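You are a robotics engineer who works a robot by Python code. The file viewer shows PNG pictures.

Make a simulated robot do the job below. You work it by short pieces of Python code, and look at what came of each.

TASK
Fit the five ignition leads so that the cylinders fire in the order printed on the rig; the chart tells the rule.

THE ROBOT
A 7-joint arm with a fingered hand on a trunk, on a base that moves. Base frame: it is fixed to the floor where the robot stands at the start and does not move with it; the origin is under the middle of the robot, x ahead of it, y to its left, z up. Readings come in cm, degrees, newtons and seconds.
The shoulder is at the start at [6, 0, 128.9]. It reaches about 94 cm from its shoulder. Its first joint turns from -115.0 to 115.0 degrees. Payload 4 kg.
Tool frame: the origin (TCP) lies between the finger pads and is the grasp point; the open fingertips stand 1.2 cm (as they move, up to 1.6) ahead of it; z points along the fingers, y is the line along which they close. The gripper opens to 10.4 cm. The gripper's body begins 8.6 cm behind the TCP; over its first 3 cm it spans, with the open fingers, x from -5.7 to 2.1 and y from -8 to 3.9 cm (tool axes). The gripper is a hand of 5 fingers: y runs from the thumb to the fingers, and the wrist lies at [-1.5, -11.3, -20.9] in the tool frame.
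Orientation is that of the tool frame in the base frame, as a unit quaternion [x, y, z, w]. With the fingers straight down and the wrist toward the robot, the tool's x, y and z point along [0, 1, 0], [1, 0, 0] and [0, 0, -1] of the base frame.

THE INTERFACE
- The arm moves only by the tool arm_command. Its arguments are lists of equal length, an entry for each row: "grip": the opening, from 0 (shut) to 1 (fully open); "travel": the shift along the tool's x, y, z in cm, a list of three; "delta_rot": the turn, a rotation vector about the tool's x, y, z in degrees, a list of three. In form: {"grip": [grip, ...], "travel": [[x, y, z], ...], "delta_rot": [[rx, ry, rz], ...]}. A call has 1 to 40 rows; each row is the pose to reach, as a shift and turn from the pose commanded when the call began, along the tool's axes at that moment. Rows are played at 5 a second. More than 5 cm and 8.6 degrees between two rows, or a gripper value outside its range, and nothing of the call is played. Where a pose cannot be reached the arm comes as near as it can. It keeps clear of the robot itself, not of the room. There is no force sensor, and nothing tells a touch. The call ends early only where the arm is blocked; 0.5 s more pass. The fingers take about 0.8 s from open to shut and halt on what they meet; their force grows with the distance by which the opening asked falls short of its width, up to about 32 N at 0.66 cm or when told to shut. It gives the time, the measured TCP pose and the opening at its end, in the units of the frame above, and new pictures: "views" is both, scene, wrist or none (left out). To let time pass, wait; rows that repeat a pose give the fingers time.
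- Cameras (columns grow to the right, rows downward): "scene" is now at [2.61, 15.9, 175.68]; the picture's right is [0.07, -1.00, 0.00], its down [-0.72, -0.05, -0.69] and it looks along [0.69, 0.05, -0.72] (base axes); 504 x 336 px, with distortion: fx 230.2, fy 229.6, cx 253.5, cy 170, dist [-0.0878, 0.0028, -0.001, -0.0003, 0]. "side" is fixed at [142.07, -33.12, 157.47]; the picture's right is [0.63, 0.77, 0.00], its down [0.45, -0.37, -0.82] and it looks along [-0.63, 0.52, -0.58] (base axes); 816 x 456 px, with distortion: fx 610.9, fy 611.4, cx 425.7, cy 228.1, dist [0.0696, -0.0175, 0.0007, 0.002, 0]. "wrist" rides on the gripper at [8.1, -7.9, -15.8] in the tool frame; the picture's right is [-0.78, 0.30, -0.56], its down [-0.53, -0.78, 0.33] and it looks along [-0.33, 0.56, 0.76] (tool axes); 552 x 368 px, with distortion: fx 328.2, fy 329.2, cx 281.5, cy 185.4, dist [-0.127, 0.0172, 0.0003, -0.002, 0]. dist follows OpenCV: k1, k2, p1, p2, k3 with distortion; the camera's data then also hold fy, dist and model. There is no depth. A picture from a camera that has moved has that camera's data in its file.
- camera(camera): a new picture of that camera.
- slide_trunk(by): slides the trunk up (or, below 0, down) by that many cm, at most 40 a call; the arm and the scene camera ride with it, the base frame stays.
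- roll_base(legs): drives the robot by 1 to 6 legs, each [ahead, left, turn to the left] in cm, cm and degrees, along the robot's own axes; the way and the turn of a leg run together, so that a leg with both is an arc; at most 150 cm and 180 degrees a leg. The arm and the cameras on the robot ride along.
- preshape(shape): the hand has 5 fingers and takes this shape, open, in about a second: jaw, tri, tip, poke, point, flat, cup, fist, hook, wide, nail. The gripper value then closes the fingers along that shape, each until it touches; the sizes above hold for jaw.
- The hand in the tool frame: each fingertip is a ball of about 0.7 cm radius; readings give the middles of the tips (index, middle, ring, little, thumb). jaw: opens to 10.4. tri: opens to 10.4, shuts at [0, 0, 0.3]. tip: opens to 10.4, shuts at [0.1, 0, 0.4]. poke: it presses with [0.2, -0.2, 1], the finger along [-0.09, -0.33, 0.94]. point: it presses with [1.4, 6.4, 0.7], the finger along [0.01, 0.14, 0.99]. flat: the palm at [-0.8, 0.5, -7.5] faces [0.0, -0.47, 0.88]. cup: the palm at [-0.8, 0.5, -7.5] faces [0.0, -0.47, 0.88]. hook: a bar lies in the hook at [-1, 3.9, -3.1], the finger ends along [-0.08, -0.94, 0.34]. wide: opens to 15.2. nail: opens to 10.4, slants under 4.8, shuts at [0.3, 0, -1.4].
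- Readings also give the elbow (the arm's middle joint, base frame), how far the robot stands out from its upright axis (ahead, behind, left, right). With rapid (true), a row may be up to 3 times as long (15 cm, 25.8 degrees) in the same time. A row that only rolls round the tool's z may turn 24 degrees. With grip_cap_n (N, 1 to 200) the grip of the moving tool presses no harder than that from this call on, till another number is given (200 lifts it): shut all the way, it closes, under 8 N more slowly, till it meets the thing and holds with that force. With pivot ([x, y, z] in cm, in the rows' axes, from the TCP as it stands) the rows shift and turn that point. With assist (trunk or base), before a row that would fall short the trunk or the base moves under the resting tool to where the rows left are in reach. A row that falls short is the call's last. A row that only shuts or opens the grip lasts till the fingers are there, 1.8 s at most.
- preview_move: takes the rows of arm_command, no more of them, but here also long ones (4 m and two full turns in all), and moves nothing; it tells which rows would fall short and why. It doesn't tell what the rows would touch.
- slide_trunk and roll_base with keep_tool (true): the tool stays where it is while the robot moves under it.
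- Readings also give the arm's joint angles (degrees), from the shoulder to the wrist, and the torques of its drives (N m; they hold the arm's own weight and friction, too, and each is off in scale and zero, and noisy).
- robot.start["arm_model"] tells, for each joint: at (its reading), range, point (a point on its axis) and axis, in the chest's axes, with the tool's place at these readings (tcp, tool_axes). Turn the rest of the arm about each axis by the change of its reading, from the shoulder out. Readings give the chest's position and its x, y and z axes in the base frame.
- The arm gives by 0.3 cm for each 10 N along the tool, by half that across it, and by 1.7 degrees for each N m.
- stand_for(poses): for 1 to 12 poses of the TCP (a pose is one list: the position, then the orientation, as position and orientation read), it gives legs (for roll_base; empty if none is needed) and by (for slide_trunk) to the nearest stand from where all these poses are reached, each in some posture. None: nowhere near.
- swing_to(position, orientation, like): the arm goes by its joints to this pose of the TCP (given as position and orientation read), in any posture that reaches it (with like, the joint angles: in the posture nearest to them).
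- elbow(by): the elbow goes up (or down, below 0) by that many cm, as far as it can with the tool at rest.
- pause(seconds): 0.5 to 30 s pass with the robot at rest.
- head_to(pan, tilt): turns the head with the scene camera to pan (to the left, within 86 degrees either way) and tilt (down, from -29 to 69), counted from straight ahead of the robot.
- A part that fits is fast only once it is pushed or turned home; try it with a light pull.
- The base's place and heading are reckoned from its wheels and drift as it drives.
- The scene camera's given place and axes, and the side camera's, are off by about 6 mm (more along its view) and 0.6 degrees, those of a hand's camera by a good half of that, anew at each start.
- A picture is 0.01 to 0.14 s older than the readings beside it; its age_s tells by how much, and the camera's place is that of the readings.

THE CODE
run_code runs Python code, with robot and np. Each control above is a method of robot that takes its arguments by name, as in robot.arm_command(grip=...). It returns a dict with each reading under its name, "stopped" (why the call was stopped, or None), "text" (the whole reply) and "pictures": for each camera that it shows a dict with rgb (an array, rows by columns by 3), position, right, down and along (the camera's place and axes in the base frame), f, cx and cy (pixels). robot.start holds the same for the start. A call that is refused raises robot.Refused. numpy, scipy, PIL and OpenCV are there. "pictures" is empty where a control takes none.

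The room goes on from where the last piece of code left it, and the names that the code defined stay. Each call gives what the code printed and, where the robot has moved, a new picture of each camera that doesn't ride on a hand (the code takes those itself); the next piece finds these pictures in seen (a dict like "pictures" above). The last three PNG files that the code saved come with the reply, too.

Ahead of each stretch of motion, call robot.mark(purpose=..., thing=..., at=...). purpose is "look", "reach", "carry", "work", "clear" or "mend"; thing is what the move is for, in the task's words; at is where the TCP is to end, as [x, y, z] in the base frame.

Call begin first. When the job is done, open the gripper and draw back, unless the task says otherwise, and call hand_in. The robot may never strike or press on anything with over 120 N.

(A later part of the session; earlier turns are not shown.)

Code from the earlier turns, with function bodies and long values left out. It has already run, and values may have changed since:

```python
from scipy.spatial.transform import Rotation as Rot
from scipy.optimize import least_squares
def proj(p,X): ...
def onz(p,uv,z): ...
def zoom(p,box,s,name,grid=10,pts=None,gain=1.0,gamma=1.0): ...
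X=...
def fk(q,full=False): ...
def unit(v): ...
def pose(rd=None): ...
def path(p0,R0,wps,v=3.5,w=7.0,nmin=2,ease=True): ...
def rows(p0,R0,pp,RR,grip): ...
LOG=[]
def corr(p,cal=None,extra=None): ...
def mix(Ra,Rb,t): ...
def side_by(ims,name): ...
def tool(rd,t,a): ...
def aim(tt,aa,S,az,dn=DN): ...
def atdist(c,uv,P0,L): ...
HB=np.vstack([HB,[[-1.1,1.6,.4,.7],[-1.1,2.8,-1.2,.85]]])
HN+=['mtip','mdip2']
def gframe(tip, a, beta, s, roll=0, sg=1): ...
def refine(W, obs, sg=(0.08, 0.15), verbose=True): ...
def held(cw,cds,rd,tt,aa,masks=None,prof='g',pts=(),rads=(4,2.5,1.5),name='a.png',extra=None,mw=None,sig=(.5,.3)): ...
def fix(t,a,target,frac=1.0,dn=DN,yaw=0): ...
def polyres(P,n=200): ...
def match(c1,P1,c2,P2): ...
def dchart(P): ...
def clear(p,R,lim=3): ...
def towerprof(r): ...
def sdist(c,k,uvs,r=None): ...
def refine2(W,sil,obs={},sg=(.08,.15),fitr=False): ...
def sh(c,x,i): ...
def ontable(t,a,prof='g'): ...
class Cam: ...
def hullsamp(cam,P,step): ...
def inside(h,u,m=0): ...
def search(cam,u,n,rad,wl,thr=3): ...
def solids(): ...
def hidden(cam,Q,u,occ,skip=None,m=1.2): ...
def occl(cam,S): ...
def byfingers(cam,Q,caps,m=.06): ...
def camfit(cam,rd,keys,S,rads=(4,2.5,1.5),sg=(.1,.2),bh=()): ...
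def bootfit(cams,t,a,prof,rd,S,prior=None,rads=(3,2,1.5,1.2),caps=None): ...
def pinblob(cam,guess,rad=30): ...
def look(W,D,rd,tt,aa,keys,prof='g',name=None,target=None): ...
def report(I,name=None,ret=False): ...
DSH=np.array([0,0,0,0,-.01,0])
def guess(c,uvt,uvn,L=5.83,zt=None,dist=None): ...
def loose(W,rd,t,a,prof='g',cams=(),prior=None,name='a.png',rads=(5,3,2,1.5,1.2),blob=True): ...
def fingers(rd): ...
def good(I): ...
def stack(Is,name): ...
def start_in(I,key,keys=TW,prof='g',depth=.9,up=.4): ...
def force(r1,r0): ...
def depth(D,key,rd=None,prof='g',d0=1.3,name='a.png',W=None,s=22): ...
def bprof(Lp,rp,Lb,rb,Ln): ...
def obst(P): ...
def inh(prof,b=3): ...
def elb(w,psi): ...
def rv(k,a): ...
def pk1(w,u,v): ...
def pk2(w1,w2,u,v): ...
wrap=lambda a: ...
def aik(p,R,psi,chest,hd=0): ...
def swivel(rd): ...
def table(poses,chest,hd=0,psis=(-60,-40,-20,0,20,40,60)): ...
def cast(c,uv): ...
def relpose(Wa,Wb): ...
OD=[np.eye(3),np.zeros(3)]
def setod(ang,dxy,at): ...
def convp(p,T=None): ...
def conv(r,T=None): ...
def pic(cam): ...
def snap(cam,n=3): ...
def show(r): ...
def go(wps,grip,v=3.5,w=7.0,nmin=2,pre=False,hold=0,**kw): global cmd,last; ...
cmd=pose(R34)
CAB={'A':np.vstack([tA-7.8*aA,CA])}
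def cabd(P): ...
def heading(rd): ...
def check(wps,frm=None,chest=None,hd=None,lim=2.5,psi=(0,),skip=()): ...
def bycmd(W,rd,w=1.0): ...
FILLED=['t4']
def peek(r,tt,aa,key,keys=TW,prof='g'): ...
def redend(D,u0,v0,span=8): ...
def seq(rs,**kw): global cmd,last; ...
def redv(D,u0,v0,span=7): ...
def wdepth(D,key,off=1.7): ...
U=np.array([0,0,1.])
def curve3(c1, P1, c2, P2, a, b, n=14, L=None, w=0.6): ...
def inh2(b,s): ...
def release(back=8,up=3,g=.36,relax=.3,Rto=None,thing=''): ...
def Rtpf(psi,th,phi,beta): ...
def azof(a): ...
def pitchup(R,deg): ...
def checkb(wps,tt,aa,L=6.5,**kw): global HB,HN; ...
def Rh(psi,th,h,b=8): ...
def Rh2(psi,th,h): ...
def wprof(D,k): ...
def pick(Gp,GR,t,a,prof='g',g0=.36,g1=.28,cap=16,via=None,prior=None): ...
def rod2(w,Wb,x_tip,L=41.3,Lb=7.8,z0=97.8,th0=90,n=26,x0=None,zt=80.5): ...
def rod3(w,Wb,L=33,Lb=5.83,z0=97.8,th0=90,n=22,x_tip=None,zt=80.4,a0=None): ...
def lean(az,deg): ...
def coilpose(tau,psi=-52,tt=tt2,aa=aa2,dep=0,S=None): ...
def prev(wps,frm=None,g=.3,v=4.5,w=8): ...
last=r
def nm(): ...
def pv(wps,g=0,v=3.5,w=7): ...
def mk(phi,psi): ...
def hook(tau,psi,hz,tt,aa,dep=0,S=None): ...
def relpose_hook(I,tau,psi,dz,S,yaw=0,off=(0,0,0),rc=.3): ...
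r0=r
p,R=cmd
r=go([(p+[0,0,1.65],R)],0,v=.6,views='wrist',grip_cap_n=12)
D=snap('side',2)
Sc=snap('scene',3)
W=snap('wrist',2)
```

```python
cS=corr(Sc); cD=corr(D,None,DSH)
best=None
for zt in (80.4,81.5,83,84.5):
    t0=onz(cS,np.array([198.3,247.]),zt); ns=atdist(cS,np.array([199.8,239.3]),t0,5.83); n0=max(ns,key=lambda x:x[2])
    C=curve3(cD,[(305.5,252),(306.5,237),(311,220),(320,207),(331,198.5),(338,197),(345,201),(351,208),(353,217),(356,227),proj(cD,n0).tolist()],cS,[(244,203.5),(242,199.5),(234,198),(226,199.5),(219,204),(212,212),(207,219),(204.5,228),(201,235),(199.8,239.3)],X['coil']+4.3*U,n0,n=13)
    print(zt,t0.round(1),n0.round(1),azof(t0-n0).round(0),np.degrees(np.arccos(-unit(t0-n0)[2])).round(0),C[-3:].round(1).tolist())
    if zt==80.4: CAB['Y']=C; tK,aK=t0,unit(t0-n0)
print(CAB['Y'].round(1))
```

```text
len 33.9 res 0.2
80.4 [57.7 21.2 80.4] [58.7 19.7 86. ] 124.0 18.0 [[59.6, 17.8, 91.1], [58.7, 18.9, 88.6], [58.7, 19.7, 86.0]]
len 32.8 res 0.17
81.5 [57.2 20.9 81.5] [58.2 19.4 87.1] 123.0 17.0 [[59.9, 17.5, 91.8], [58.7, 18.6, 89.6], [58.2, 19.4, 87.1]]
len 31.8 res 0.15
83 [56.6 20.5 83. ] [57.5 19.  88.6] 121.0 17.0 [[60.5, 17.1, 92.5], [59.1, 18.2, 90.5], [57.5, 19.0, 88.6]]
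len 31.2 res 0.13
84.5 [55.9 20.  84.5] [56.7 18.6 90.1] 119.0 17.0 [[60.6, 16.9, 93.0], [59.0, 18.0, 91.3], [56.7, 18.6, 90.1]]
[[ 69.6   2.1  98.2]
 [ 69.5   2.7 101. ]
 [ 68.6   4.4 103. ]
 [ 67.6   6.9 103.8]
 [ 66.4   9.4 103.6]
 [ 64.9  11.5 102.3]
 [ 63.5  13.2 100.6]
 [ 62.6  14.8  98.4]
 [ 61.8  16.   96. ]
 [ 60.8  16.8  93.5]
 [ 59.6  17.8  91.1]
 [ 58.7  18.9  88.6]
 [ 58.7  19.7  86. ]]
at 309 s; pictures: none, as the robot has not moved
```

```python
HBtri,HNtri=HB.copy(),list(HN)
jaw={'itip':[.6,1.5,.4,.8],'idip':[.7,2.6,-1.2,.8],'ipip':[.9,3.4,-3.6,1],'rdip':[-2.8,2.3,-1.6,.8],'rpip':[-3,3.3,-4,.9],'ldip':[-4.3,2.2,-2.7,.8],'lpip':[-4.6,3,-4.8,.8]}
HBjaw=HB.copy()
for k_,v_ in jaw.items(): HBjaw[HN.index(k_)]=v_
HBjaw=np.vstack([HBjaw,[[-2.75,1.1,.1,.7],[-4.25,1.1,-1.2,.7]]]); HNjaw=list(HN)+['rtip','ltip']; HB,HN=HBjaw,HNjaw
ch=np.array(last['chest position'])
def br(p,R,ch=None,hd=0):
    ch=np.array(last['chest position']) if ch is None else np.array(ch,float); o={1:(-99,),-1:(-99,)}
    for psi in (-60,-40,-20,0,20,40):
        for m,q,e,w in aik(p,R,psi,ch,hd):
            s=int(np.sign(q[5]))
            if m>o[s][0]: o[s]=(round(m),psi,q.round().astype(int).tolist())
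    return o
for B_ in (10,16):
  tt,aa=inh2(B_,3.3)
  for h in (-45,-30,-15,0,15,30):
    p_,R_=aim(tt,aa,tK,h,dn=aK); print(B_,h,clear(p_,R_,2.5),br(p_,R_))
tt,aa=inh2(12,3.0)
for h in (-10,0,10,20): p_,R_=aim(tt,aa,X['tC']-1.55*U,h); print(h,clear(p_,R_,1.0),br(p_,R_))
```

```text
10 -45 {'table': (0.8, 'cam'), 'cap': (0.5, 'rtip'), 'plate': (1.2, 'itip'), 't2': (2.2, 'mtip')} {1: (43, 0, [-69, 95, 0, 61, -97, 65, 84]), -1: (43, 0, [-69, 95, 0, 61, 83, -65, -96])}
10 -30 {'table': (-0.4, 'cam'), 'cap': (0.8, 'rtip'), 'plate': (1.4, 'itip'), 't2': (2.4, 'rtip')} {1: (44, 0, [-67, 94, 0, 73, -120, 67, 100]), -1: (45, 0, [-67, 94, 0, 73, 60, -67, -80])}
10 -15 {'table': (-1.8, 'cam'), 'cap': (1.1, 'rtip'), 'plate': (1.7, 'itip')} {1: (33, 20, [-76, 96, -14, 80, -131, 66, 120]), -1: (40, 0, [-63, 95, 0, 80, 37, -75, -70])}
10 0 {'table': (-3.3, 'cam'), 'cap': (1.3, 'rtip'), 'plate': (2.0, 'itip')} {1: (24, 40, [-82, 104, -26, 83, -140, 72, 137]), -1: (36, 20, [-69, 99, -13, 83, 28, -79, -54])}
10 15 {'table': (-4.8, 'cam'), 'cap': (1.2, 'ttip'), 'plate': (1.7, 'ttip')} {1: (34, -60, [-9, 113, 36, 81, 130, 71, 79]), -1: (42, -60, [-9, 113, 36, 81, -50, -71, -101])}
10 30 {'table': (-6.3, 'cam'), 'cap': (0.9, 'ttip'), 'plate': (1.5, 'ttip')} {1: (41, -40, [-12, 109, 25, 76, 119, 74, 94]), -1: (41, -40, [-12, 109, 25, 76, -61, -74, -86])}
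16 -45 {'table': (2.0, 'itip'), 'cap': (0.3, 'rtip'), 'plate': (1.3, 'itip'), 't2': (2.0, 'rtip')} {1: (44, 0, [-68, 91, 0, 66, -99, 60, 89]), -1: (44, 0, [-68, 91, 0, 66, 81, -60, -91])}
16 -30 {'table': (1.6, 'cam'), 'cap': (0.5, 'rtip'), 'plate': (1.5, 'itip'), 't2': (2.1, 'rtip')} {1: (41, 0, [-66, 90, 0, 77, -123, 63, 105]), -1: (46, 0, [-66, 90, 0, 77, 57, -63, -75])}
16 -15 {'table': (0.2, 'cam'), 'cap': (0.8, 'rtip'), 'plate': (1.7, 'itip'), 't2': (2.4, 'rtip')} {1: (28, 20, [-74, 93, -14, 83, -136, 63, 126]), -1: (44, 0, [-61, 92, 0, 83, 33, -71, -65])}
16 0 {'table': (-1.4, 'cam'), 'cap': (1.1, 'rtip'), 'plate': (2.0, 'itip')} {1: (18, 40, [-80, 101, -26, 86, -146, 69, 144]), -1: (41, -60, [-16, 108, 38, 86, -25, -74, -103])}
16 15 {'table': (-2.9, 'cam'), 'cap': (1.2, 'ttip'), 'plate': (1.7, 'ttip')} {1: (33, -60, [-7, 110, 37, 84, 131, 65, 81]), -1: (45, -60, [-7, 110, 37, 84, -49, -65, -99])}
16 30 {'table': (-4.4, 'cam'), 'cap': (0.9, 'ttip'), 'plate': (1.5, 'ttip')} {1: (46, -40, [-11, 106, 26, 79, 118, 68, 98]), -1: (47, -40, [-11, 106, 26, 79, -62, -68, -82])}
-10 {'tY': (0.8, 'tip1'), 't2': (0.6, 'idip'), 't4': (0.4, 'mtip'), 'tC': (0.2, 'itip')} {1: (26, 40, [-79, 87, -32, 91, -138, 55, 119]), -1: (46, 20, [-66, 81, -17, 91, 35, -64, -74])}
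0 {'tY': (0.8, 'tip1'), 't2': (0.3, 'idip'), 't4': (0.6, 'mtip'), 'tC': (0.2, 'itip')} {1: (10, 40, [-75, 87, -32, 94, -154, 64, 126]), -1: (46, 20, [-61, 81, -16, 94, 18, -69, -69])}
10 {'tY': (0.8, 'tip1'), 't2': (0.3, 'idip'), 't3': (0.9, 'ttip'), 't4': (0.8, 'mtip'), 'tC': (0.2, 'itip')} {1: (15, -60, [-1, 96, 45, 95, 149, 59, 53]), -1: (49, -40, [-12, 87, 31, 95, -24, -66, -112])}
20 {'tY': (0.9, 'tip1'), 't2': (0.3, 'idip'), 't3': (0.6, 'ttip'), 'tC': (0.2, 'itip')} {1: (30, -60, [5, 96, 45, 94, 134, 48, 60]), -1: (57, -40, [-7, 87, 32, 94, -40, -58, -107])}
at 309 s; pictures: none, as the robot has not moved
```

```python
tt,aa=inh2(12,3.3); Gp,GR=aim(tt,aa,tK,-40,dn=aK); p,R=cmd; h=unit(np.r_[R[:2,2],0])
def fkw(q):
    pp,RR=fk(np.array(q,float)); hd=heading(last); Rc=Rot.from_euler('z',hd,degrees=True).as_matrix(); return np.array(last['chest position'])+Rc@pp,Rc@RR
qn=np.array(last['joint angles']); print(fkw(qn)[0],p)
pre=(Gp-5*GR[:,2],GR)
qe=[o for o in aik(*pre,0,ch,heading(last)) if o[1][5]<0][0][1]; print(qe.round())
def jpath(qa,qb,n=8): return [fkw(qa+(qb-qa)*t) for t in np.linspace(0,1,n+1)[1:]]
for w_ in jpath(qn,qe): print(w_[0].round(0),w_[1][:,2].round(2),w_[1][:,0].round(2))
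```

```text
[69.20205262  1.76280119 95.98841559] [69.24081083  1.72218834 96.04146571]
[-74.  90.   0.  68.  80. -65. -91.]
[66.  8. 90.] [ 0.74  0.67 -0.04] [ 0.33 -0.41 -0.85]
[61. 13. 84.] [ 0.47  0.87 -0.13] [ 0.74 -0.47 -0.48]
[57. 16. 79.] [ 0.11  0.94 -0.33] [ 0.99 -0.13 -0.06]
[54. 17. 75.] [-0.2   0.76 -0.62] [0.88 0.42 0.22]
[53. 17. 73.] [-0.29  0.37 -0.88] [0.44 0.87 0.22]
[53. 17. 74.] [-0.08 -0.08 -0.99] [-0.08  0.99 -0.08]
[55. 19. 79.] [ 0.32 -0.41 -0.86] [-0.39  0.77 -0.51]
[55. 23. 86.] [ 0.7  -0.53 -0.48] [-0.32  0.37 -0.87]
at 309 s; pictures: none, as the robot has not moved
```

```python
pe=p-.3*U-8*h+4*U
def straight(P,q5=105,q3=0,Ra=None,Rb=None):
    s=least_squares(lambda x:fkw([x[0],x[1],q3,x[2],q5,0,0])[0]-P,[-40,65,90]); x=s.x
    c=[(np.degrees(Rot.from_matrix(Rm@Ra.T).magnitude())**2+np.degrees(Rot.from_matrix(Rm@Rb.T).magnitude())**2,q7) for q7 in range(-170,171,5) for Rm in [fkw([x[0],x[1],q3,x[2],q5,0,q7])[1]]]
    q=[x[0],x[1],q3,x[2],q5,0,min(c)[1]]; return np.round(q),fkw(q)
for P_ in ([54,2,101],[52,6,100]):
    qm,M=straight(np.array(P_,float),Ra=R,Rb=GR); print(qm,M[1][:,2].round(2),M[1][:,0].round(2),[round(np.degrees(Rot.from_matrix(M[1]@x.T).magnitude())) for x in (R,GR)])
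    M2=fkw(qm+[-14,8,0,-6,-10,-25,-25]); print(M2[0].round(1))
    rw=[(p-.3*U-2.5*h+.4*U,R),(pe,mix(R,M[1],.15)),M,(np.array([51,17,94.]),M2[1]),pre]
    check(rw+[(Gp,GR)],psi=(-20,0,20),lim=2.5); print(pv(rw+[(Gp,GR)],.3,3.5,7.5))
```

```text
[-30.  38.   0. 124. 105.   0. 170.] [ 0.47 -0.42 -0.78] [-0.87 -0.4  -0.3 ] [79, 67]
[ 57.4  -3.4 100.2]
39 rows, margin 19 {'table': (1.1, 'cam', 38), 'cap': (0.5, 'rtip', 38), 'coilT': (0.2, 'itip', 0), 'plate': (1.3, 'itip', 38), 't2': (2.2, 'rtip', 38), 'cabY': (0.1, 'rtip', 38)}
(36, 'would fall short: row 27, 28, 29, 30, 31, 32, 33, 34, 35, 36 (row 27: joint 5, 7 at its end (1 is at the shoulder); short by 0.3 cm and 4.0 degrees; another posture of th')
[-36.  41.   0. 122. 105.   0. 170.] [ 0.51 -0.37 -0.78] [-0.82 -0.49 -0.3 ] [77, 71]
[55.5  0.7 98.6]
39 rows, margin 19 {'table': (1.1, 'cam', 38), 'cap': (0.5, 'rtip', 38), 'coilT': (0.2, 'itip', 0), 'plate': (1.3, 'itip', 38), 't2': (2.2, 'rtip', 38), 'cabY': (0.1, 'rtip', 38)}
(37, 'would fall short: row 28, 29, 30, 31, 32, 33, 34, 35, 36, 37 (row 28: joint 5, 7 at its end (1 is at the shoulder); short by 0.5 cm and 6.0 degrees; another posture of th')
at 309 s; pictures: scene, side
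```

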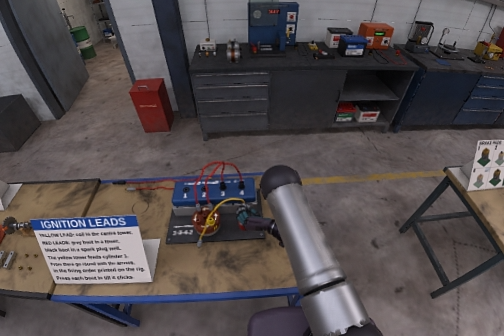

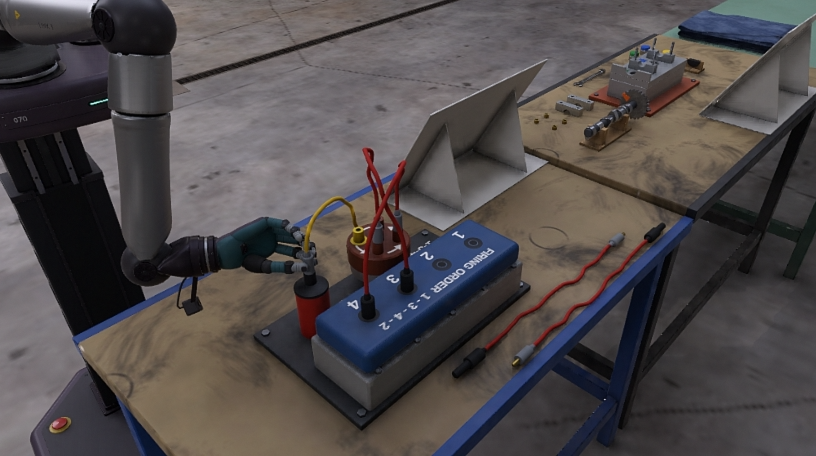

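```python
def wpath(Ps,wa,wb,x0,q3=0,ts=None):
    out=[]; x=np.array(x0,float); ts=np.linspace(0,1,len(Ps)+1)[1:] if ts is None else ts
    for P_,t in zip(Ps,ts):
        w_=np.array(wa)+(np.array(wb)-wa)*np.array(t)
        x=least_squares(lambda x:fkw([x[0],x[1],q3,x[2],*w_])[0]-P_,x).x; out.append(fkw([x[0],x[1],q3,x[2],*w_])); print(np.round([x[0],x[1],q3,x[2],*w_]).astype(int),out[-1][1][:,2].round(2))
    return out
qa=[o for o in aik(pe,R,0,ch,heading(last)) if o[1][5]>0][0][1]; print(qa.round())
Ps=polyres([pe,[56,-1,101],[52,6,99.5],[51,14,95.5],[52,20,90.5],pre[0]],8)[1:-1]
mid=wpath(Ps,qa[4:],qe[4:],qa[[0,1,3]],ts=np.linspace(0,1,8)[1:-1])
rw=[(pe,R)]+mid+[pre]; check(rw+[(Gp,GR)],psi=(-20,0,20),lim=3)
def pvl(wps,g=.3):
    pp,RR=path(*cmd,wps,4,8); st=int(np.ceil(len(pp)/39)); i=list(range(len(pp)-1,-1,-st))[::-1]
    return len(pp),robot.preview_move(**rows(*cmd,pp[i],RR[i],g))['text'].split('\n')[0][:200]
print(pvl(rw+[(Gp,GR)]))
for hh in (0,10,20): print(hh,pvl(rw+[(Gp,GR),(Gp+[-1,0,12],GR),aim(tt,aa,X['tC']+2*U,hh),aim(tt,aa,X['tC']-2.5*U,hh)]))
```

```text
[  1.  77.  -0. 110. 114.  91.  83.]
[ -1  62   0 123 109  69  58] [ 0.75  0.66 -0.07]
[-10  53   0 125 104  46  33] [ 0.4   0.9  -0.16]
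[-26  48   0 120  99  24   9] [-0.06  0.9  -0.43]
[-41  49   0 112  95   2 -16] [-0.3   0.55 -0.78]
[-56  56   0 103  90 -20 -41] [-0.14  0.05 -0.99]
[-67  69   0  89  85 -43 -66] [ 0.3  -0.35 -0.89]
50 rows, margin 27 {'table': (1.1, 'cam', 49), 'cap': (0.5, 'rtip', 49), 'coilT': (0.2, 'itip', 0), 'plate': (1.3, 'itip', 49), 't2': (2.2, 'rtip', 49), 'cabY': (0.1, 'rtip', 49)}
(44, "would fall short: row 14, 15, 16, 17, 18, 19, 20, 21, 22 (row 14: the arm would meet the robot's body; short by 0.5 cm and 95.0 degrees; another posture of the arm reaches the last pose; with assist t")
0 (60, "would fall short: row 15, 16, 17, 18, 19, 20, 21, 22, 23, 24, 25, 26, 27, 28 (row 15: the arm would meet the robot's body; short by 0.5 cm and 101.0 degrees; another posture of the arm reaches the las")
10 (60, "would fall short: row 15, 16, 17, 18, 19, 20, 21, 22, 23, 24, 25, 26, 27 (row 15: the arm would meet the robot's body; short by 0.5 cm and 98.0 degrees; another posture of the arm reaches the last pos")
20 (64, "would fall short: row 16, 17, 18, 19, 20, 21, 22, 23, 24, 25, 26, 27, 28 (row 16: the arm would meet the robot's body; short by 0.5 cm and 96.0 degrees; another posture of the arm reaches the last pos")
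at 309 s; pictures: scene, side
```

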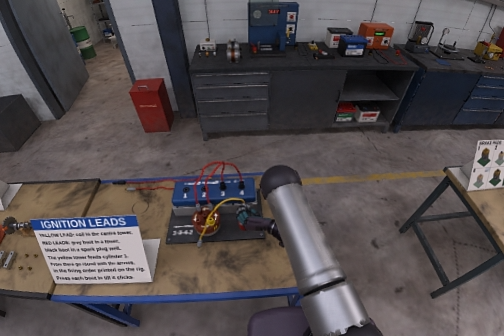

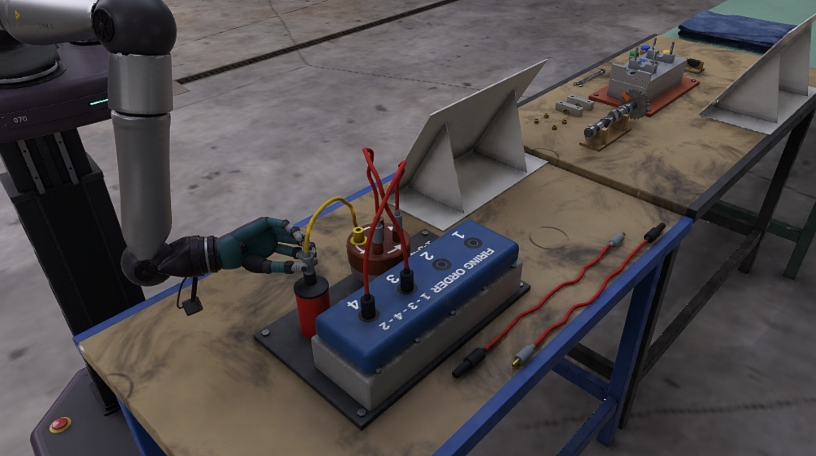

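```python
def jcheck(qa,qb,n=24,lim=4,ch_=None,hd=None):
    best={}; zs=[]; ch_=np.array(last['chest position']) if ch_ is None else ch_; hd=heading(last) if hd is None else hd; Rc=Rot.from_euler('z',hd,degrees=True).as_matrix(); P=[]
    for i,t in enumerate(np.linspace(0,1,n+1)):
        q=np.array(qa)+(np.array(qb)-qa)*t; pp,RR,pts,axs=fk(q,True); pp=ch_+Rc@pp; RR=Rc@RR; e,w=ch_+Rc@pts[3],ch_+Rc@pts[5]; P.append(pp)
        Pp=np.vstack([pp+HB[:,:3]@RR.T,[w+(e-w)*s for s in (.2,.4,.6,.8,1)]]); rr=np.r_[HB[:,3],[4.2,4.5,4.8,5,6]]
        for k,d in {**obst(Pp),**cabd(Pp)}.items():
            d=d-rr; j=d.argmin()
            if d[j]<best.get(k,(1e9,))[0]: best[k]=(round(float(d[j]),1),(HN+['arm']*9)[j],i)
    P=np.array(P); d=unit(P[-1]-P[0]); dev=np.linalg.norm(np.cross(P-P[0],d),axis=1).max()
    print('ends',P[0].round(0),P[-1].round(0),'sink',(min(P[0,2],P[-1,2])-P[:,2].min()).round(1),'dev',dev.round(1),{k:v for k,v in best.items() if v[0]<lim})
for up,back in ((6,10),(9,11)):
  pe=p-.3*U-back*h+up*U; Re=pitchup(R,12)
  qa=[o for o in aik(pe,Re,0,ch,heading(last)) if o[1][5]>0][0][1]
  for P_ in ([50,18,94],[50,19,97]):
    x=least_squares(lambda x:fkw([x[0],x[1],0,x[2],85,-38,-62])[0]-np.array(P_),[-60,60,95]).x; qb=np.r_[x[0],x[1],0,x[2],85,-38,-62]; print(qa.round(),qb.round()); jcheck(qa,qb)
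```

```text
[  2.  65.  -0. 119. 112.  80.  93.] [-67.  60.   0. 100.  85. -38. -62.]
ends [ 60.  -3. 102.] [50. 18. 94.] sink 5.6 dev 7.9 {}
[  2.  65.  -0. 119. 112.  80.  93.] [-67.  55.   0. 102.  85. -38. -62.]
ends [ 60.  -3. 102.] [50. 19. 97.] sink 6.7 dev 8.5 {}
[  3.  60.  -0. 124. 111.  80.  94.] [-67.  60.   0. 100.  85. -38. -62.]
ends [ 60.  -4. 105.] [50. 18. 94.] sink 4.7 dev 7.3 {}
[  3.  60.  -0. 124. 111.  80.  94.] [-67.  55.   0. 102.  85. -38. -62.]
ends [ 60.  -4. 105.] [50. 19. 97.] sink 5.7 dev 8.0 {}
at 309 s; pictures: none, as the robot has not moved
```

```python
def swing(P,like):
    global last,cmd
    Q,d=OD; pb=Q.T@(P[0]-d); Rb=Q.T@P[1]
    r=conv(robot.swing_to(position=pb.tolist(),orientation=Rot.from_matrix(Rb).as_quat().tolist(),like=[float(v) for v in like])); last=r; cmd=(np.array(P[0]),P[1]); r['cmd']=cmd; LOG.append(r); show(r)
    p,R=pose(); print(' err',(p-P[0]).round(2),np.degrees(Rot.from_matrix(R@P[1].T).as_rotvec()).round(1),r['stopped']); return r
release(back=11,up=9,g=.3,relax=.25,Rto=pitchup(R,12),thing="yellow lead's boot, seated in the coil")
x=least_squares(lambda x:fkw([x[0],x[1],0,x[2],85,-32,-58])[0]-np.array([50,18.5,93]),[-60,60,95]).x; qb=np.r_[x[0],x[1],0,x[2],85,-32,-58]
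jcheck(last['joint angles'],qb); Sc=snap('scene',2); D=snap('side',2)
side_by([zoom(D,(290,180,400,290),7,None),zoom(Sc,(170,185,270,275),10,None)],nm())
```

```text
t 311.6 pos [59.55, -3.61, 104.72] w 3.18  q [-19, 63, -21, 124, 122, 97, 103] elbow [49.0, -11.0, 145.0] tips [[0.7, 2.25, 0.42], [-1.06, 2.3, 0.47], [-0.03, -2.34, 0.27]] err [-0.01 -0.1  -0.07] [-0.1  0.1 -0.1]
ends [ 60.  -4. 105.] [50. 18. 93.] sink 3.8 dev 6.5 {}
at 312 s; pictures: scene, side, p16.png
```

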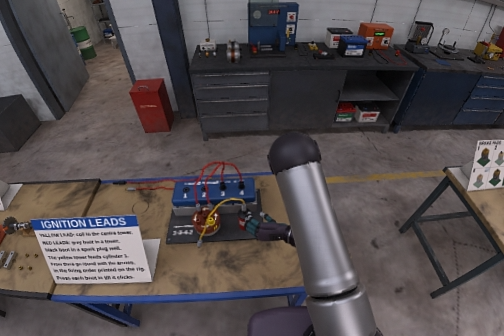

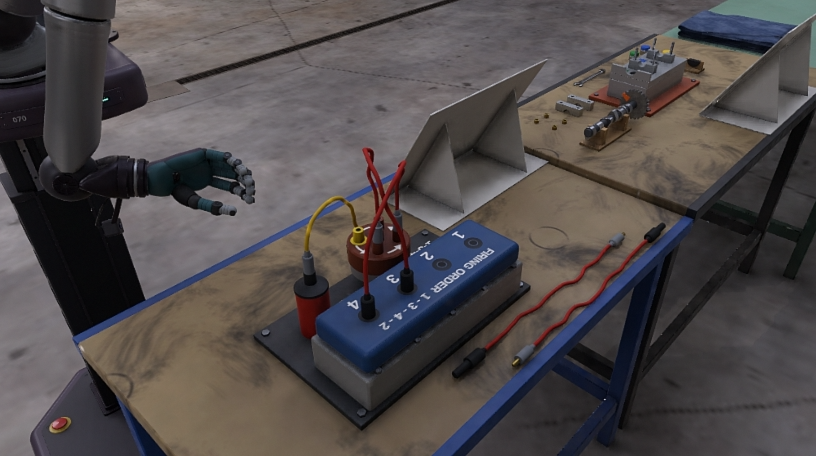

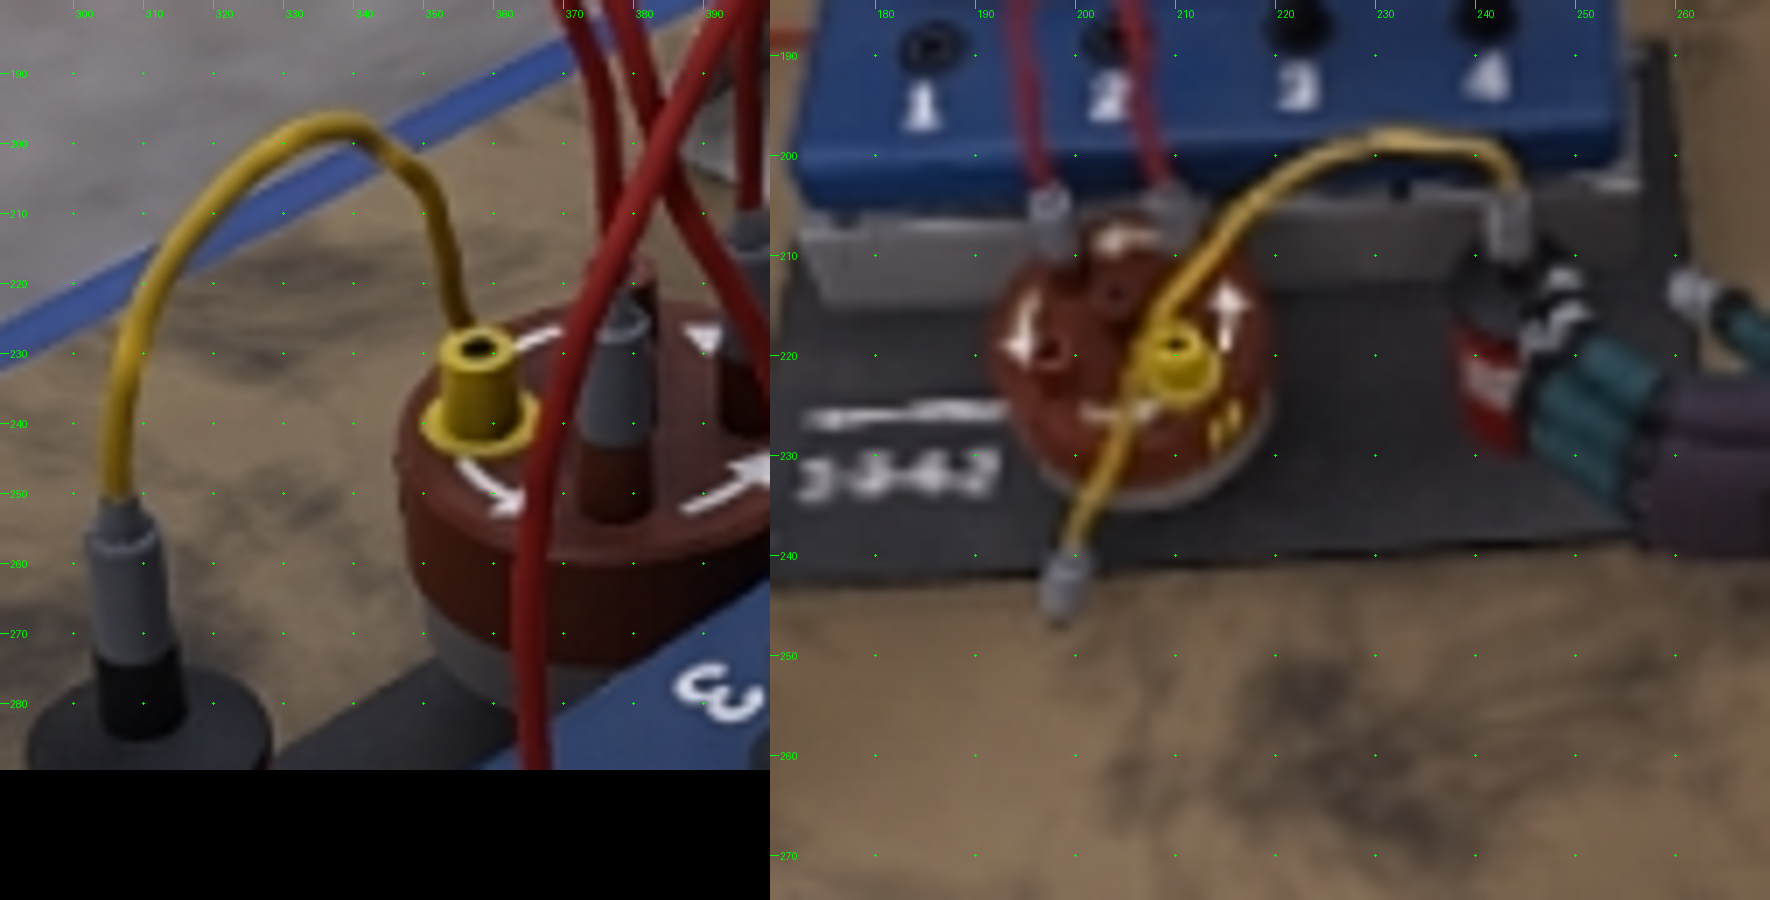

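```python
robot.mark(purpose='reach',thing="yellow lead's free boot",at=Gp.round(1).tolist())
r=swing(fkw(qb),qb)
assert r['joint angles'][5]<0
rw=[(np.array([52,22,88.5]),mix(cmd[1],GR,.75)),pre]; check(rw+[(Gp,GR)],psi=(-20,0,20),lim=2)
for hh in (0,10): print(hh,pvl(rw+[(Gp,GR),(Gp+[-1,0,12],GR),aim(tt,aa,X['tC']+2*U,hh),aim(tt,aa,X['tC']-2.5*U,hh)]))
r=go(rw,.34,v=2.5,views='wrist'); W=bycmd(r['pictures']['wrist'],r,.5)
tK2,aK2=loose(W,r,tK,aK,'g',cams=[Sc],rads=(10,7,5,3,2,1.5,1.2),name=nm()); print(azof(aK2),np.degrees(np.arccos(-aK2[2])))
zoom(W,(100,60,450,340),3,nm(),grid=20)
```

```text
t 315.5 pos [50.08, 18.56, 92.91] w 3.16  q [-64, 60, 0, 99, 85, -32, -58] elbow [33.0, 5.0, 146.0] tips [[0.7, 2.25, 0.42], [-1.06, 2.3, 0.47], [-0.03, -2.34, 0.27]] err [ 0.08  0.06 -0.09] [-0.1 -0.1  0.3] None
11 rows, margin 40 {'table': (1.1, 'cam', 10), 'cap': (0.5, 'rtip', 10), 'plate': (1.3, 'itip', 10), 'cabY': (0.1, 'rtip', 10)}
0 (22, 'every row is in reach')
10 (22, 'every row is in reach')
t 318.0 pos [54.51, 23.16, 86.02] w 3.47  q [-78, 90, -7, 68, 87, -60, -90] elbow [26.0, 13.0, 129.0] tips [[0.68, 2.54, 0.39], [-1.17, 2.59, 0.39], [0.04, -2.59, 0.28]] err [-0.09 -0.01 -0.07] [ 0.1 -0.  -0.2]
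boot [57.65 21.45 80.2 ] [-0.088  0.229 -0.969] [(98, 0.96), (8, 1.0)] table -0.05 | in tool [3.42 0.2  5.9 ] [0.958 0.032 0.285] at x=0 [0.   0.09 4.88] s 3.57
111.0866991229921 14.207625051612974
at 318 s; pictures: scene, side, p17.png, p18.png
```

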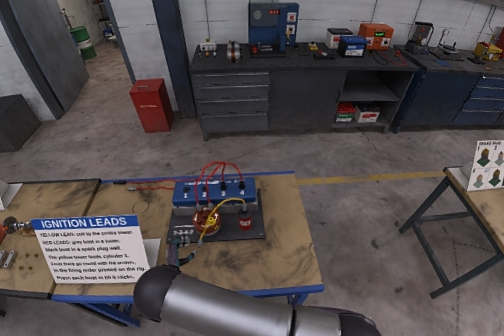

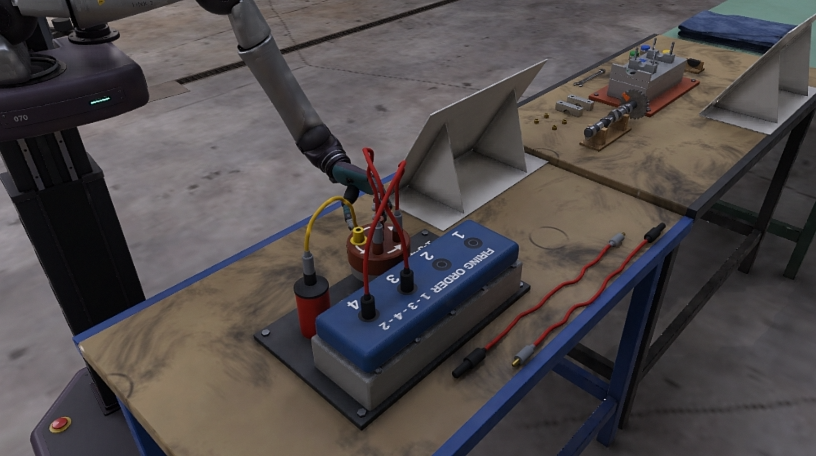

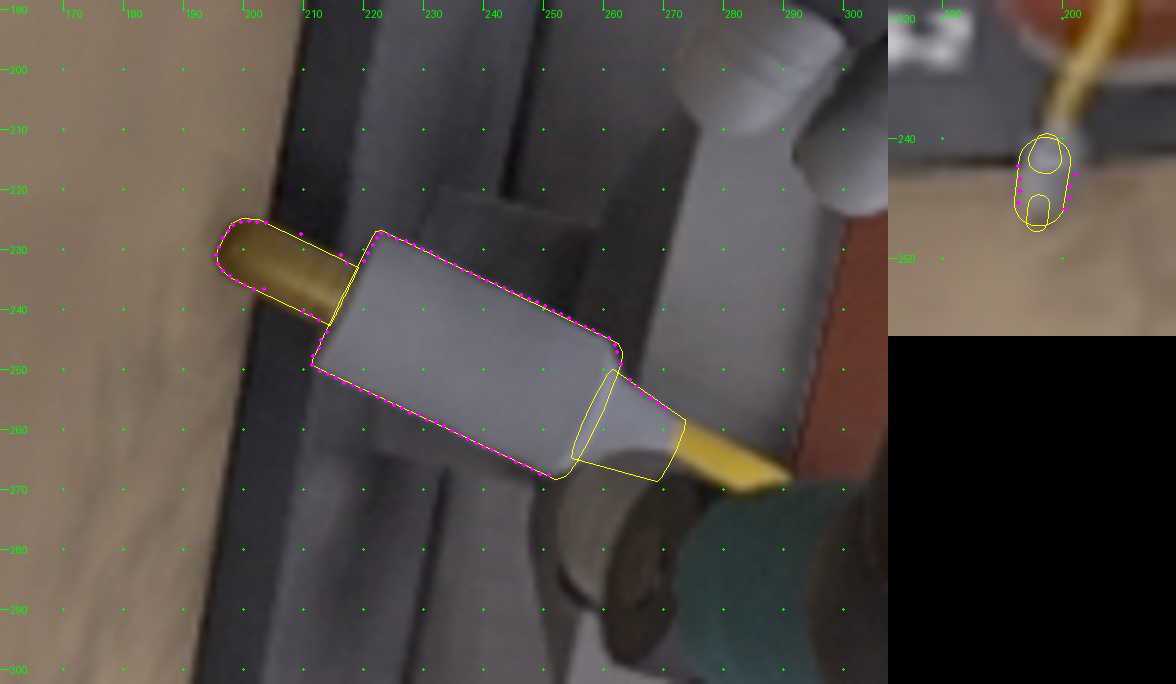

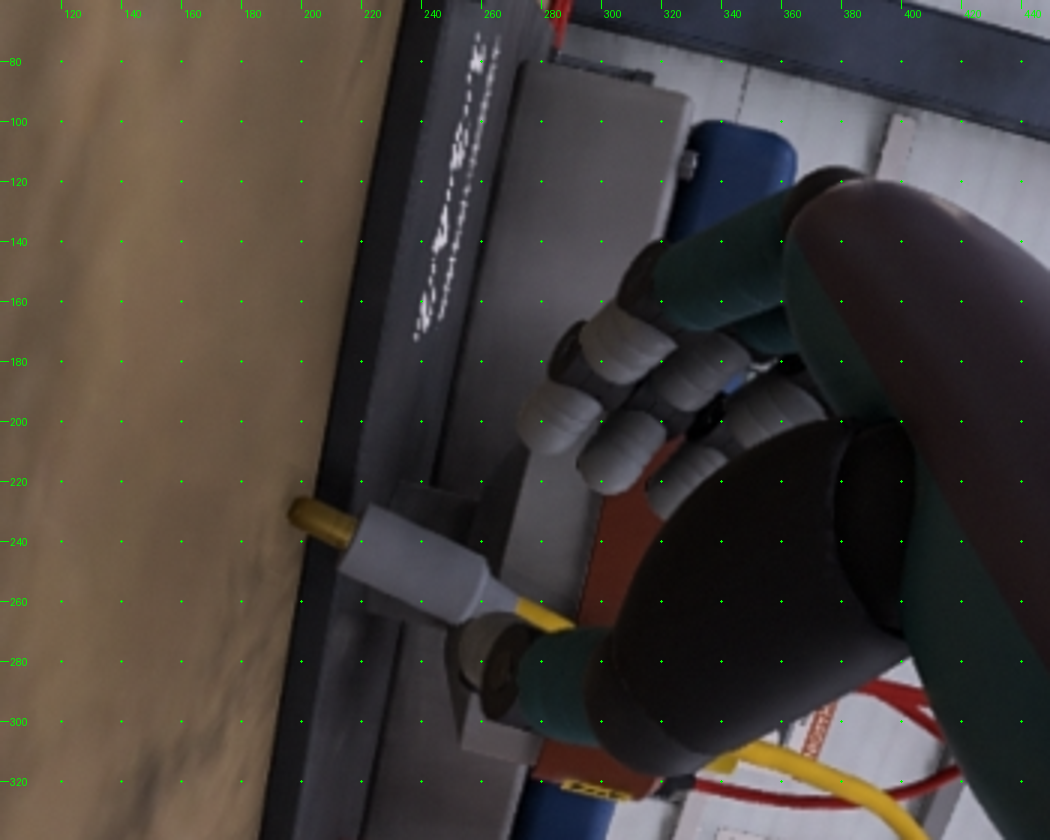

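```python
tK,aK=tK2+[0,0,.06],aK2
for hh in (-40,-48,-56):
  for B_ in (11,13,15,17):
    tt,aa=inh2(B_,3.25); print(hh,B_,clear(*aim(tt,aa,tK,hh,dn=aK),2.2))
```

```text
-40 11 {'table': (-1.1, 'cam'), 'cap': (1.2, 'rtip'), 'plate': (1.3, 'itip')}
-40 13 {'table': (-0.5, 'cam'), 'cap': (1.1, 'rtip'), 'plate': (1.3, 'itip')}
-40 15 {'table': (0.2, 'cam'), 'cap': (1.0, 'rtip'), 'plate': (1.4, 'itip')}
-40 17 {'table': (0.8, 'cam'), 'cap': (1.0, 'rtip'), 'plate': (1.4, 'itip')}
-48 11 {'table': (-0.6, 'cam'), 'cap': (1.1, 'rtip'), 'plate': (1.2, 'itip')}
-48 13 {'table': (0.0, 'cam'), 'cap': (1.0, 'rtip'), 'plate': (1.2, 'itip')}
-48 15 {'table': (0.7, 'cam'), 'cap': (0.9, 'rtip'), 'plate': (1.2, 'itip')}
-48 17 {'table': (1.4, 'cam'), 'cap': (0.9, 'rtip'), 'plate': (1.3, 'itip')}
-56 11 {'table': (-0.1, 'cam'), 'cap': (1.0, 'mtip'), 'plate': (1.1, 'itip')}
-56 13 {'table': (0.5, 'cam'), 'cap': (0.9, 'rtip'), 'plate': (1.1, 'itip')}
-56 15 {'table': (1.2, 'cam'), 'cap': (0.9, 'rtip'), 'plate': (1.2, 'itip')}
-56 17 {'table': (1.8, 'cam'), 'cap': (0.8, 'rtip'), 'plate': (1.2, 'itip')}
at 318 s; pictures: none, as the robot has not moved
```

```python
tt,aa=inh2(15.5,3.27); tt=tt+[0,0,.05]; Gp,GR=aim(tt,aa,tK,-46,dn=aK); Hp,HR=aim(tt,aa,X['tC']+1.7*U,3)
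cw=[aim(tt,aa,tK+[-.8,.2,3.5],-40,dn=lean(115,15)),aim(tt,aa,np.array([56,21.8,89.]),-12,dn=lean(118,18)),aim(tt,aa,np.array([57.5,21.3,95.]),8,dn=lean(120,17)),aim(tt,aa,np.array([63,19.3,96.6]),6,dn=lean(110,8)),(Hp,HR)]
checkb(cw,tt,aa,L=5,frm=(Gp,GR),psi=(-20,0,20),skip=('cabY',)); print(pvl([(Gp,GR)]+cw))
pp,RR=path(*cmd,[(Gp-2.2*GR[:,2]+.15*U,GR),(Gp,GR)],v=1.3); gs=np.interp(np.linspace(0,1,len(pp)),[0,.5,1],[.34,.32,.26])
r=seq([(a_,b,g) for a_,b,g in zip(pp,RR,gs)]+[(Gp,GR,.26),(Gp,GR,.26),(Gp,GR,0)],grip_cap_n=12,views='wrist'); W=bycmd(r['pictures']['wrist'],r,.5); Wg=W; print(r['fingertips'])
t_,a_=loose(W,r,tK,aK,'g',rads=(8,6,4,3,2,1.5,1.2),name=nm())
```

```text
13 rows, margin 34 {'table': (1.3, 'stem0', 0), 'cap': (1.3, 'rtip', 0), 'plate': (2.1, 'stem0', 0), 't3': (1.1, 'ttip', 12), 't4': (0.6, 'mtip', 12), 'tC': (1.6, 'stem0', 12), 'cabA': (1.3, 'mtip', 12), 'cabB': (1.7, 'ttip', 12)}
(13, 'every row is in reach')
t 320.8 pos [57.73, 21.0, 83.67] w 0.81  q [-74, 95, -8, 60, 91, -62, -93] elbow [29.0, 12.0, 126.0] tips [[0.61, 1.06, 0.43], [-1.05, 1.13, 0.43], [0.02, -1.26, 0.3]] err [-0.    0.11  0.08] [-0.3  0.1 -0.1]
[[0.61, 1.06, 0.43], [-1.05, 1.13, 0.43], [-2.72, 0.63, 0.09], [-4.33, 0.71, -1.23], [0.02, -1.26, 0.3]]
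boot [58.37 21.05 80.09] [ 0.12   0.248 -0.961] [(83, 0.82)] table -0.17 | in tool [2.98 0.16 2.07] [0.908 0.168 0.383] at x=0 [ 0.   -0.39  0.81] s 3.28
at 321 s; pictures: scene, side, p19.png
```

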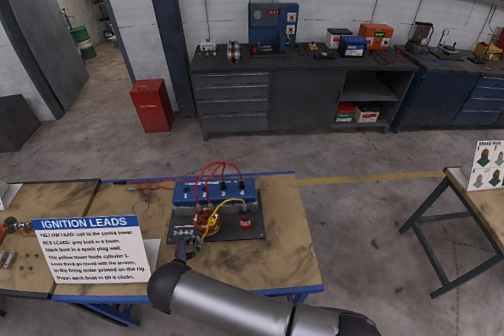

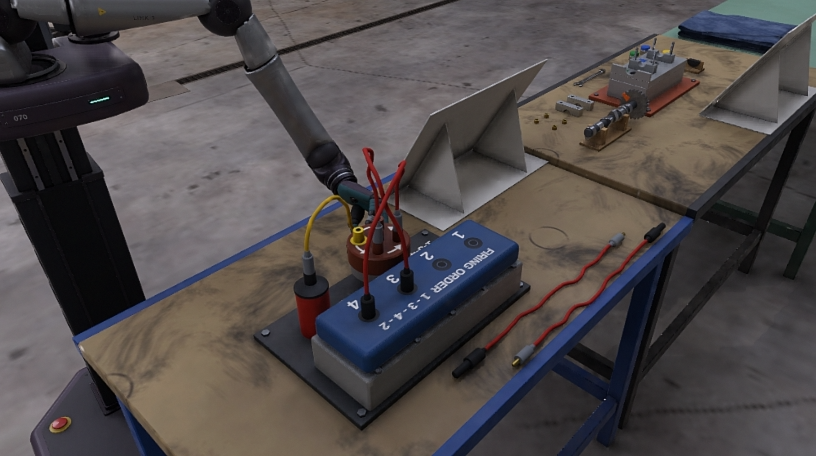

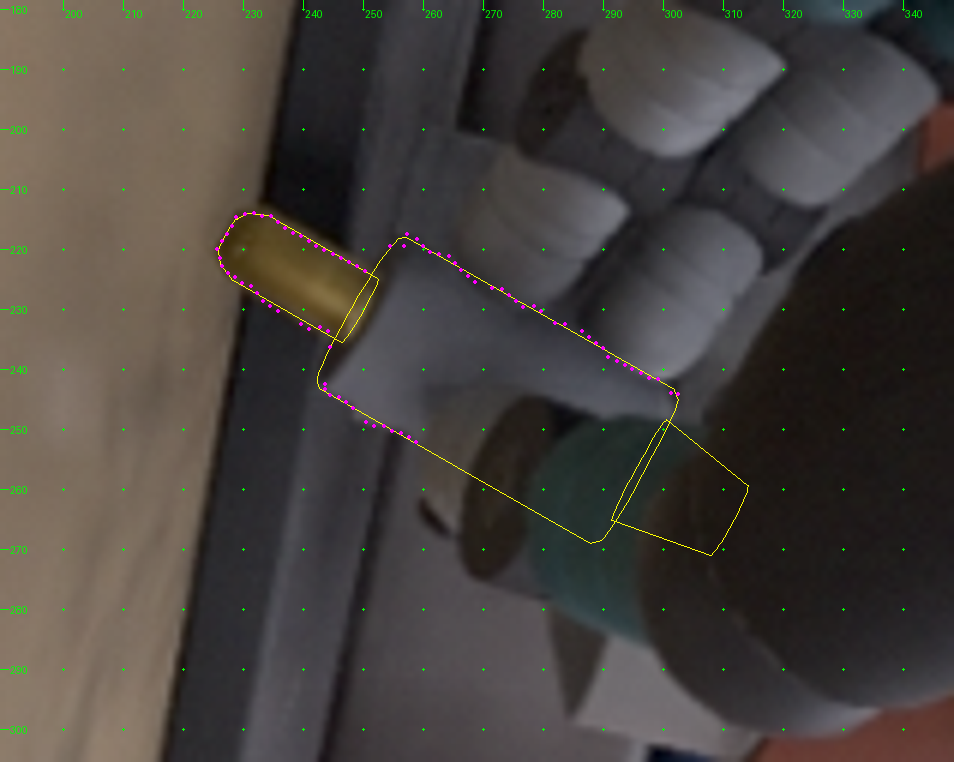

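```python
p,R=cmd; p1=p+.55*R[:,2]+.15*U
robot.mark(purpose='mend',thing="deepen the grip on the yellow lead's free boot",at=p1.round(1).tolist())
r=seq([(p,R,.26),(p1,R,.26),(p1,R,.26)],views='wrist'); W=bycmd(r['pictures']['wrist'],r,.5); Sc=snap('scene',3)
t_,a_=loose(W,r,tK,aK,'g',rads=(8,6,4,3,2,1.5,1.2),name=nm(),prior=lambda t,a:[ontable(t,a,'g')[0]*.5])
print(clear(*cmd,1.5)); zoom(Sc,(175,220,225,265),16,nm(),pts=proj(corr(Sc),np.array([t_,t_-5.83*a_])))
```

```text
t 322.7 pos [57.97, 20.5, 83.46] w 2.35  q [-74, 95, -8, 61, 90, -61, -93] elbow [29.0, 12.0, 125.0] tips [[0.58, 1.98, 0.45], [-1.06, 2.01, 0.4], [0.03, -2.13, 0.32]] err [-0.12 -0.06 -0.01] [-0.3  0.1 -0.1]
boot [57.74 20.75 80.21] [-0.208  0.233 -0.95 ] [(82, 0.89)] table -0.05 | in tool [ 3.   -0.29  1.24] [ 0.981 -0.076  0.177] at x=0 [ 0.   -0.06  0.7 ] s 3.06
{'table': (0.7, 'cam'), 'cap': (0.6, 'rtip'), 'plate': (1.1, 'itip')}
at 323 s; pictures: scene, side, p20.png, p21.png
```

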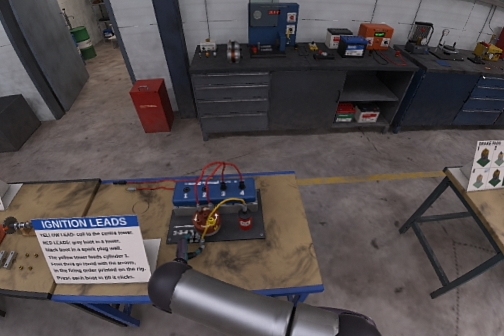

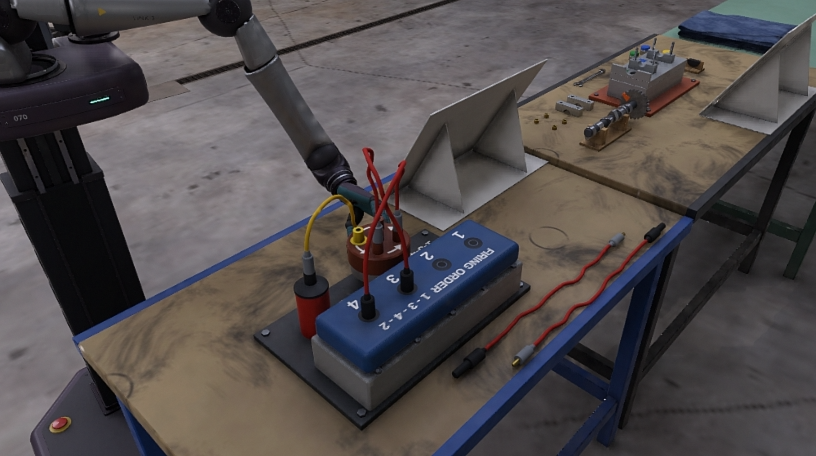

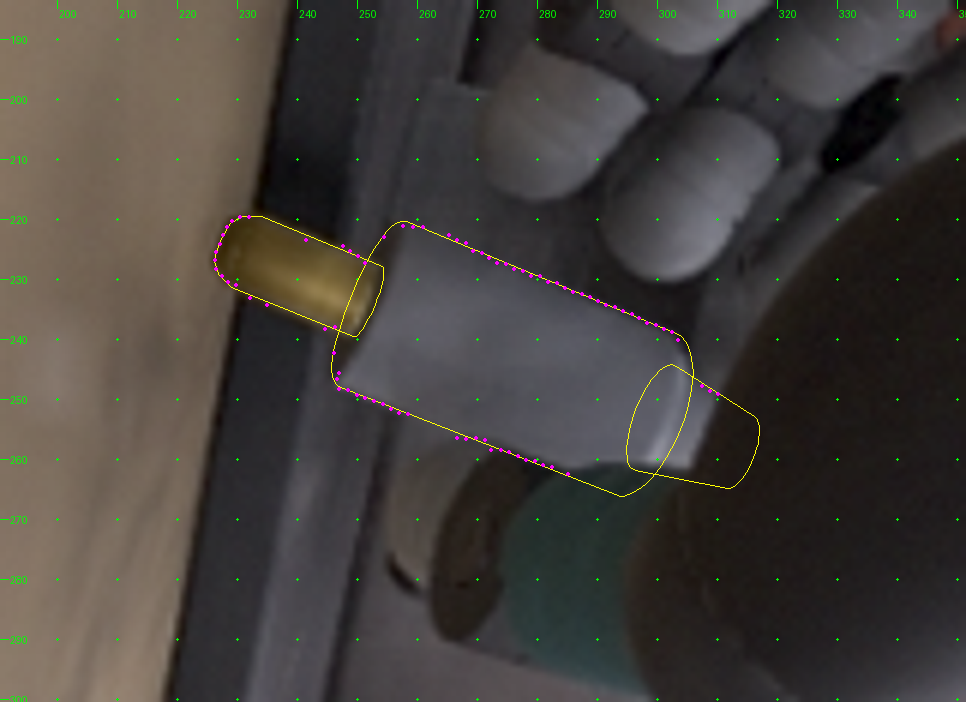

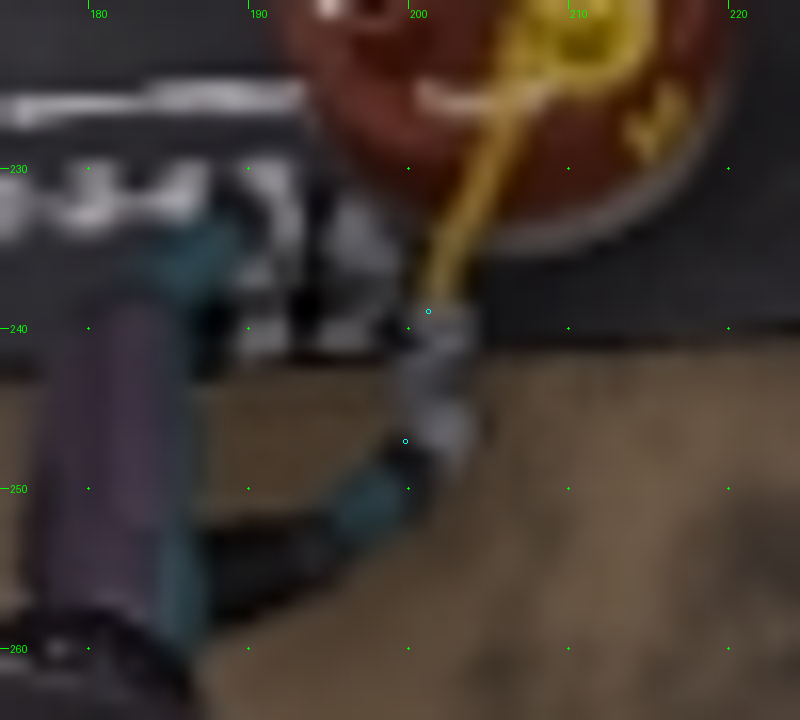

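```python
p,R=cmd; p1=p+.52*R[:,2]+.33*U
print(clear(p1,R,1.5))
r=seq([(p1,R,.26),(p1,R,.26),(p1,R,.26),(p1,R,0)],views='wrist',grip_cap_n=12); W=bycmd(r['pictures']['wrist'],r,.5); print(r['fingertips'])
t_,a_=loose(W,r,t_,a_,'g',rads=(8,6,4,3,2,1.5,1.2),name=nm())
```

```text
{'table': (0.7, 'cam'), 'cap': (0.2, 'rtip'), 'plate': (1.1, 'itip')}
t 324.3 pos [58.32, 20.24, 83.47] w 1.05  q [-74, 95, -8, 61, 90, -61, -92] elbow [29.0, 12.0, 125.0] tips [[0.59, 1.37, 0.41], [-1.17, 1.47, 0.39], [-0.01, -1.16, 0.31]] err [-0.1  -0.01 -0.09] [-0.3  0.1 -0.1]
[[0.59, 1.37, 0.41], [-1.17, 1.47, 0.39], [-2.85, 1.09, 0.06], [-4.21, 1.14, -1.27], [-0.01, -1.16, 0.31]]
boot [57.39 21.25 80.45] [-0.088  0.257 -0.962] [(88, 0.78)] table 0.19 | in tool [ 3.3  -0.25  0.23] [0.969 0.025 0.244] at x=0 [ 0.   -0.34 -0.61] s 3.41
at 324 s; pictures: scene, side, p22.png
```

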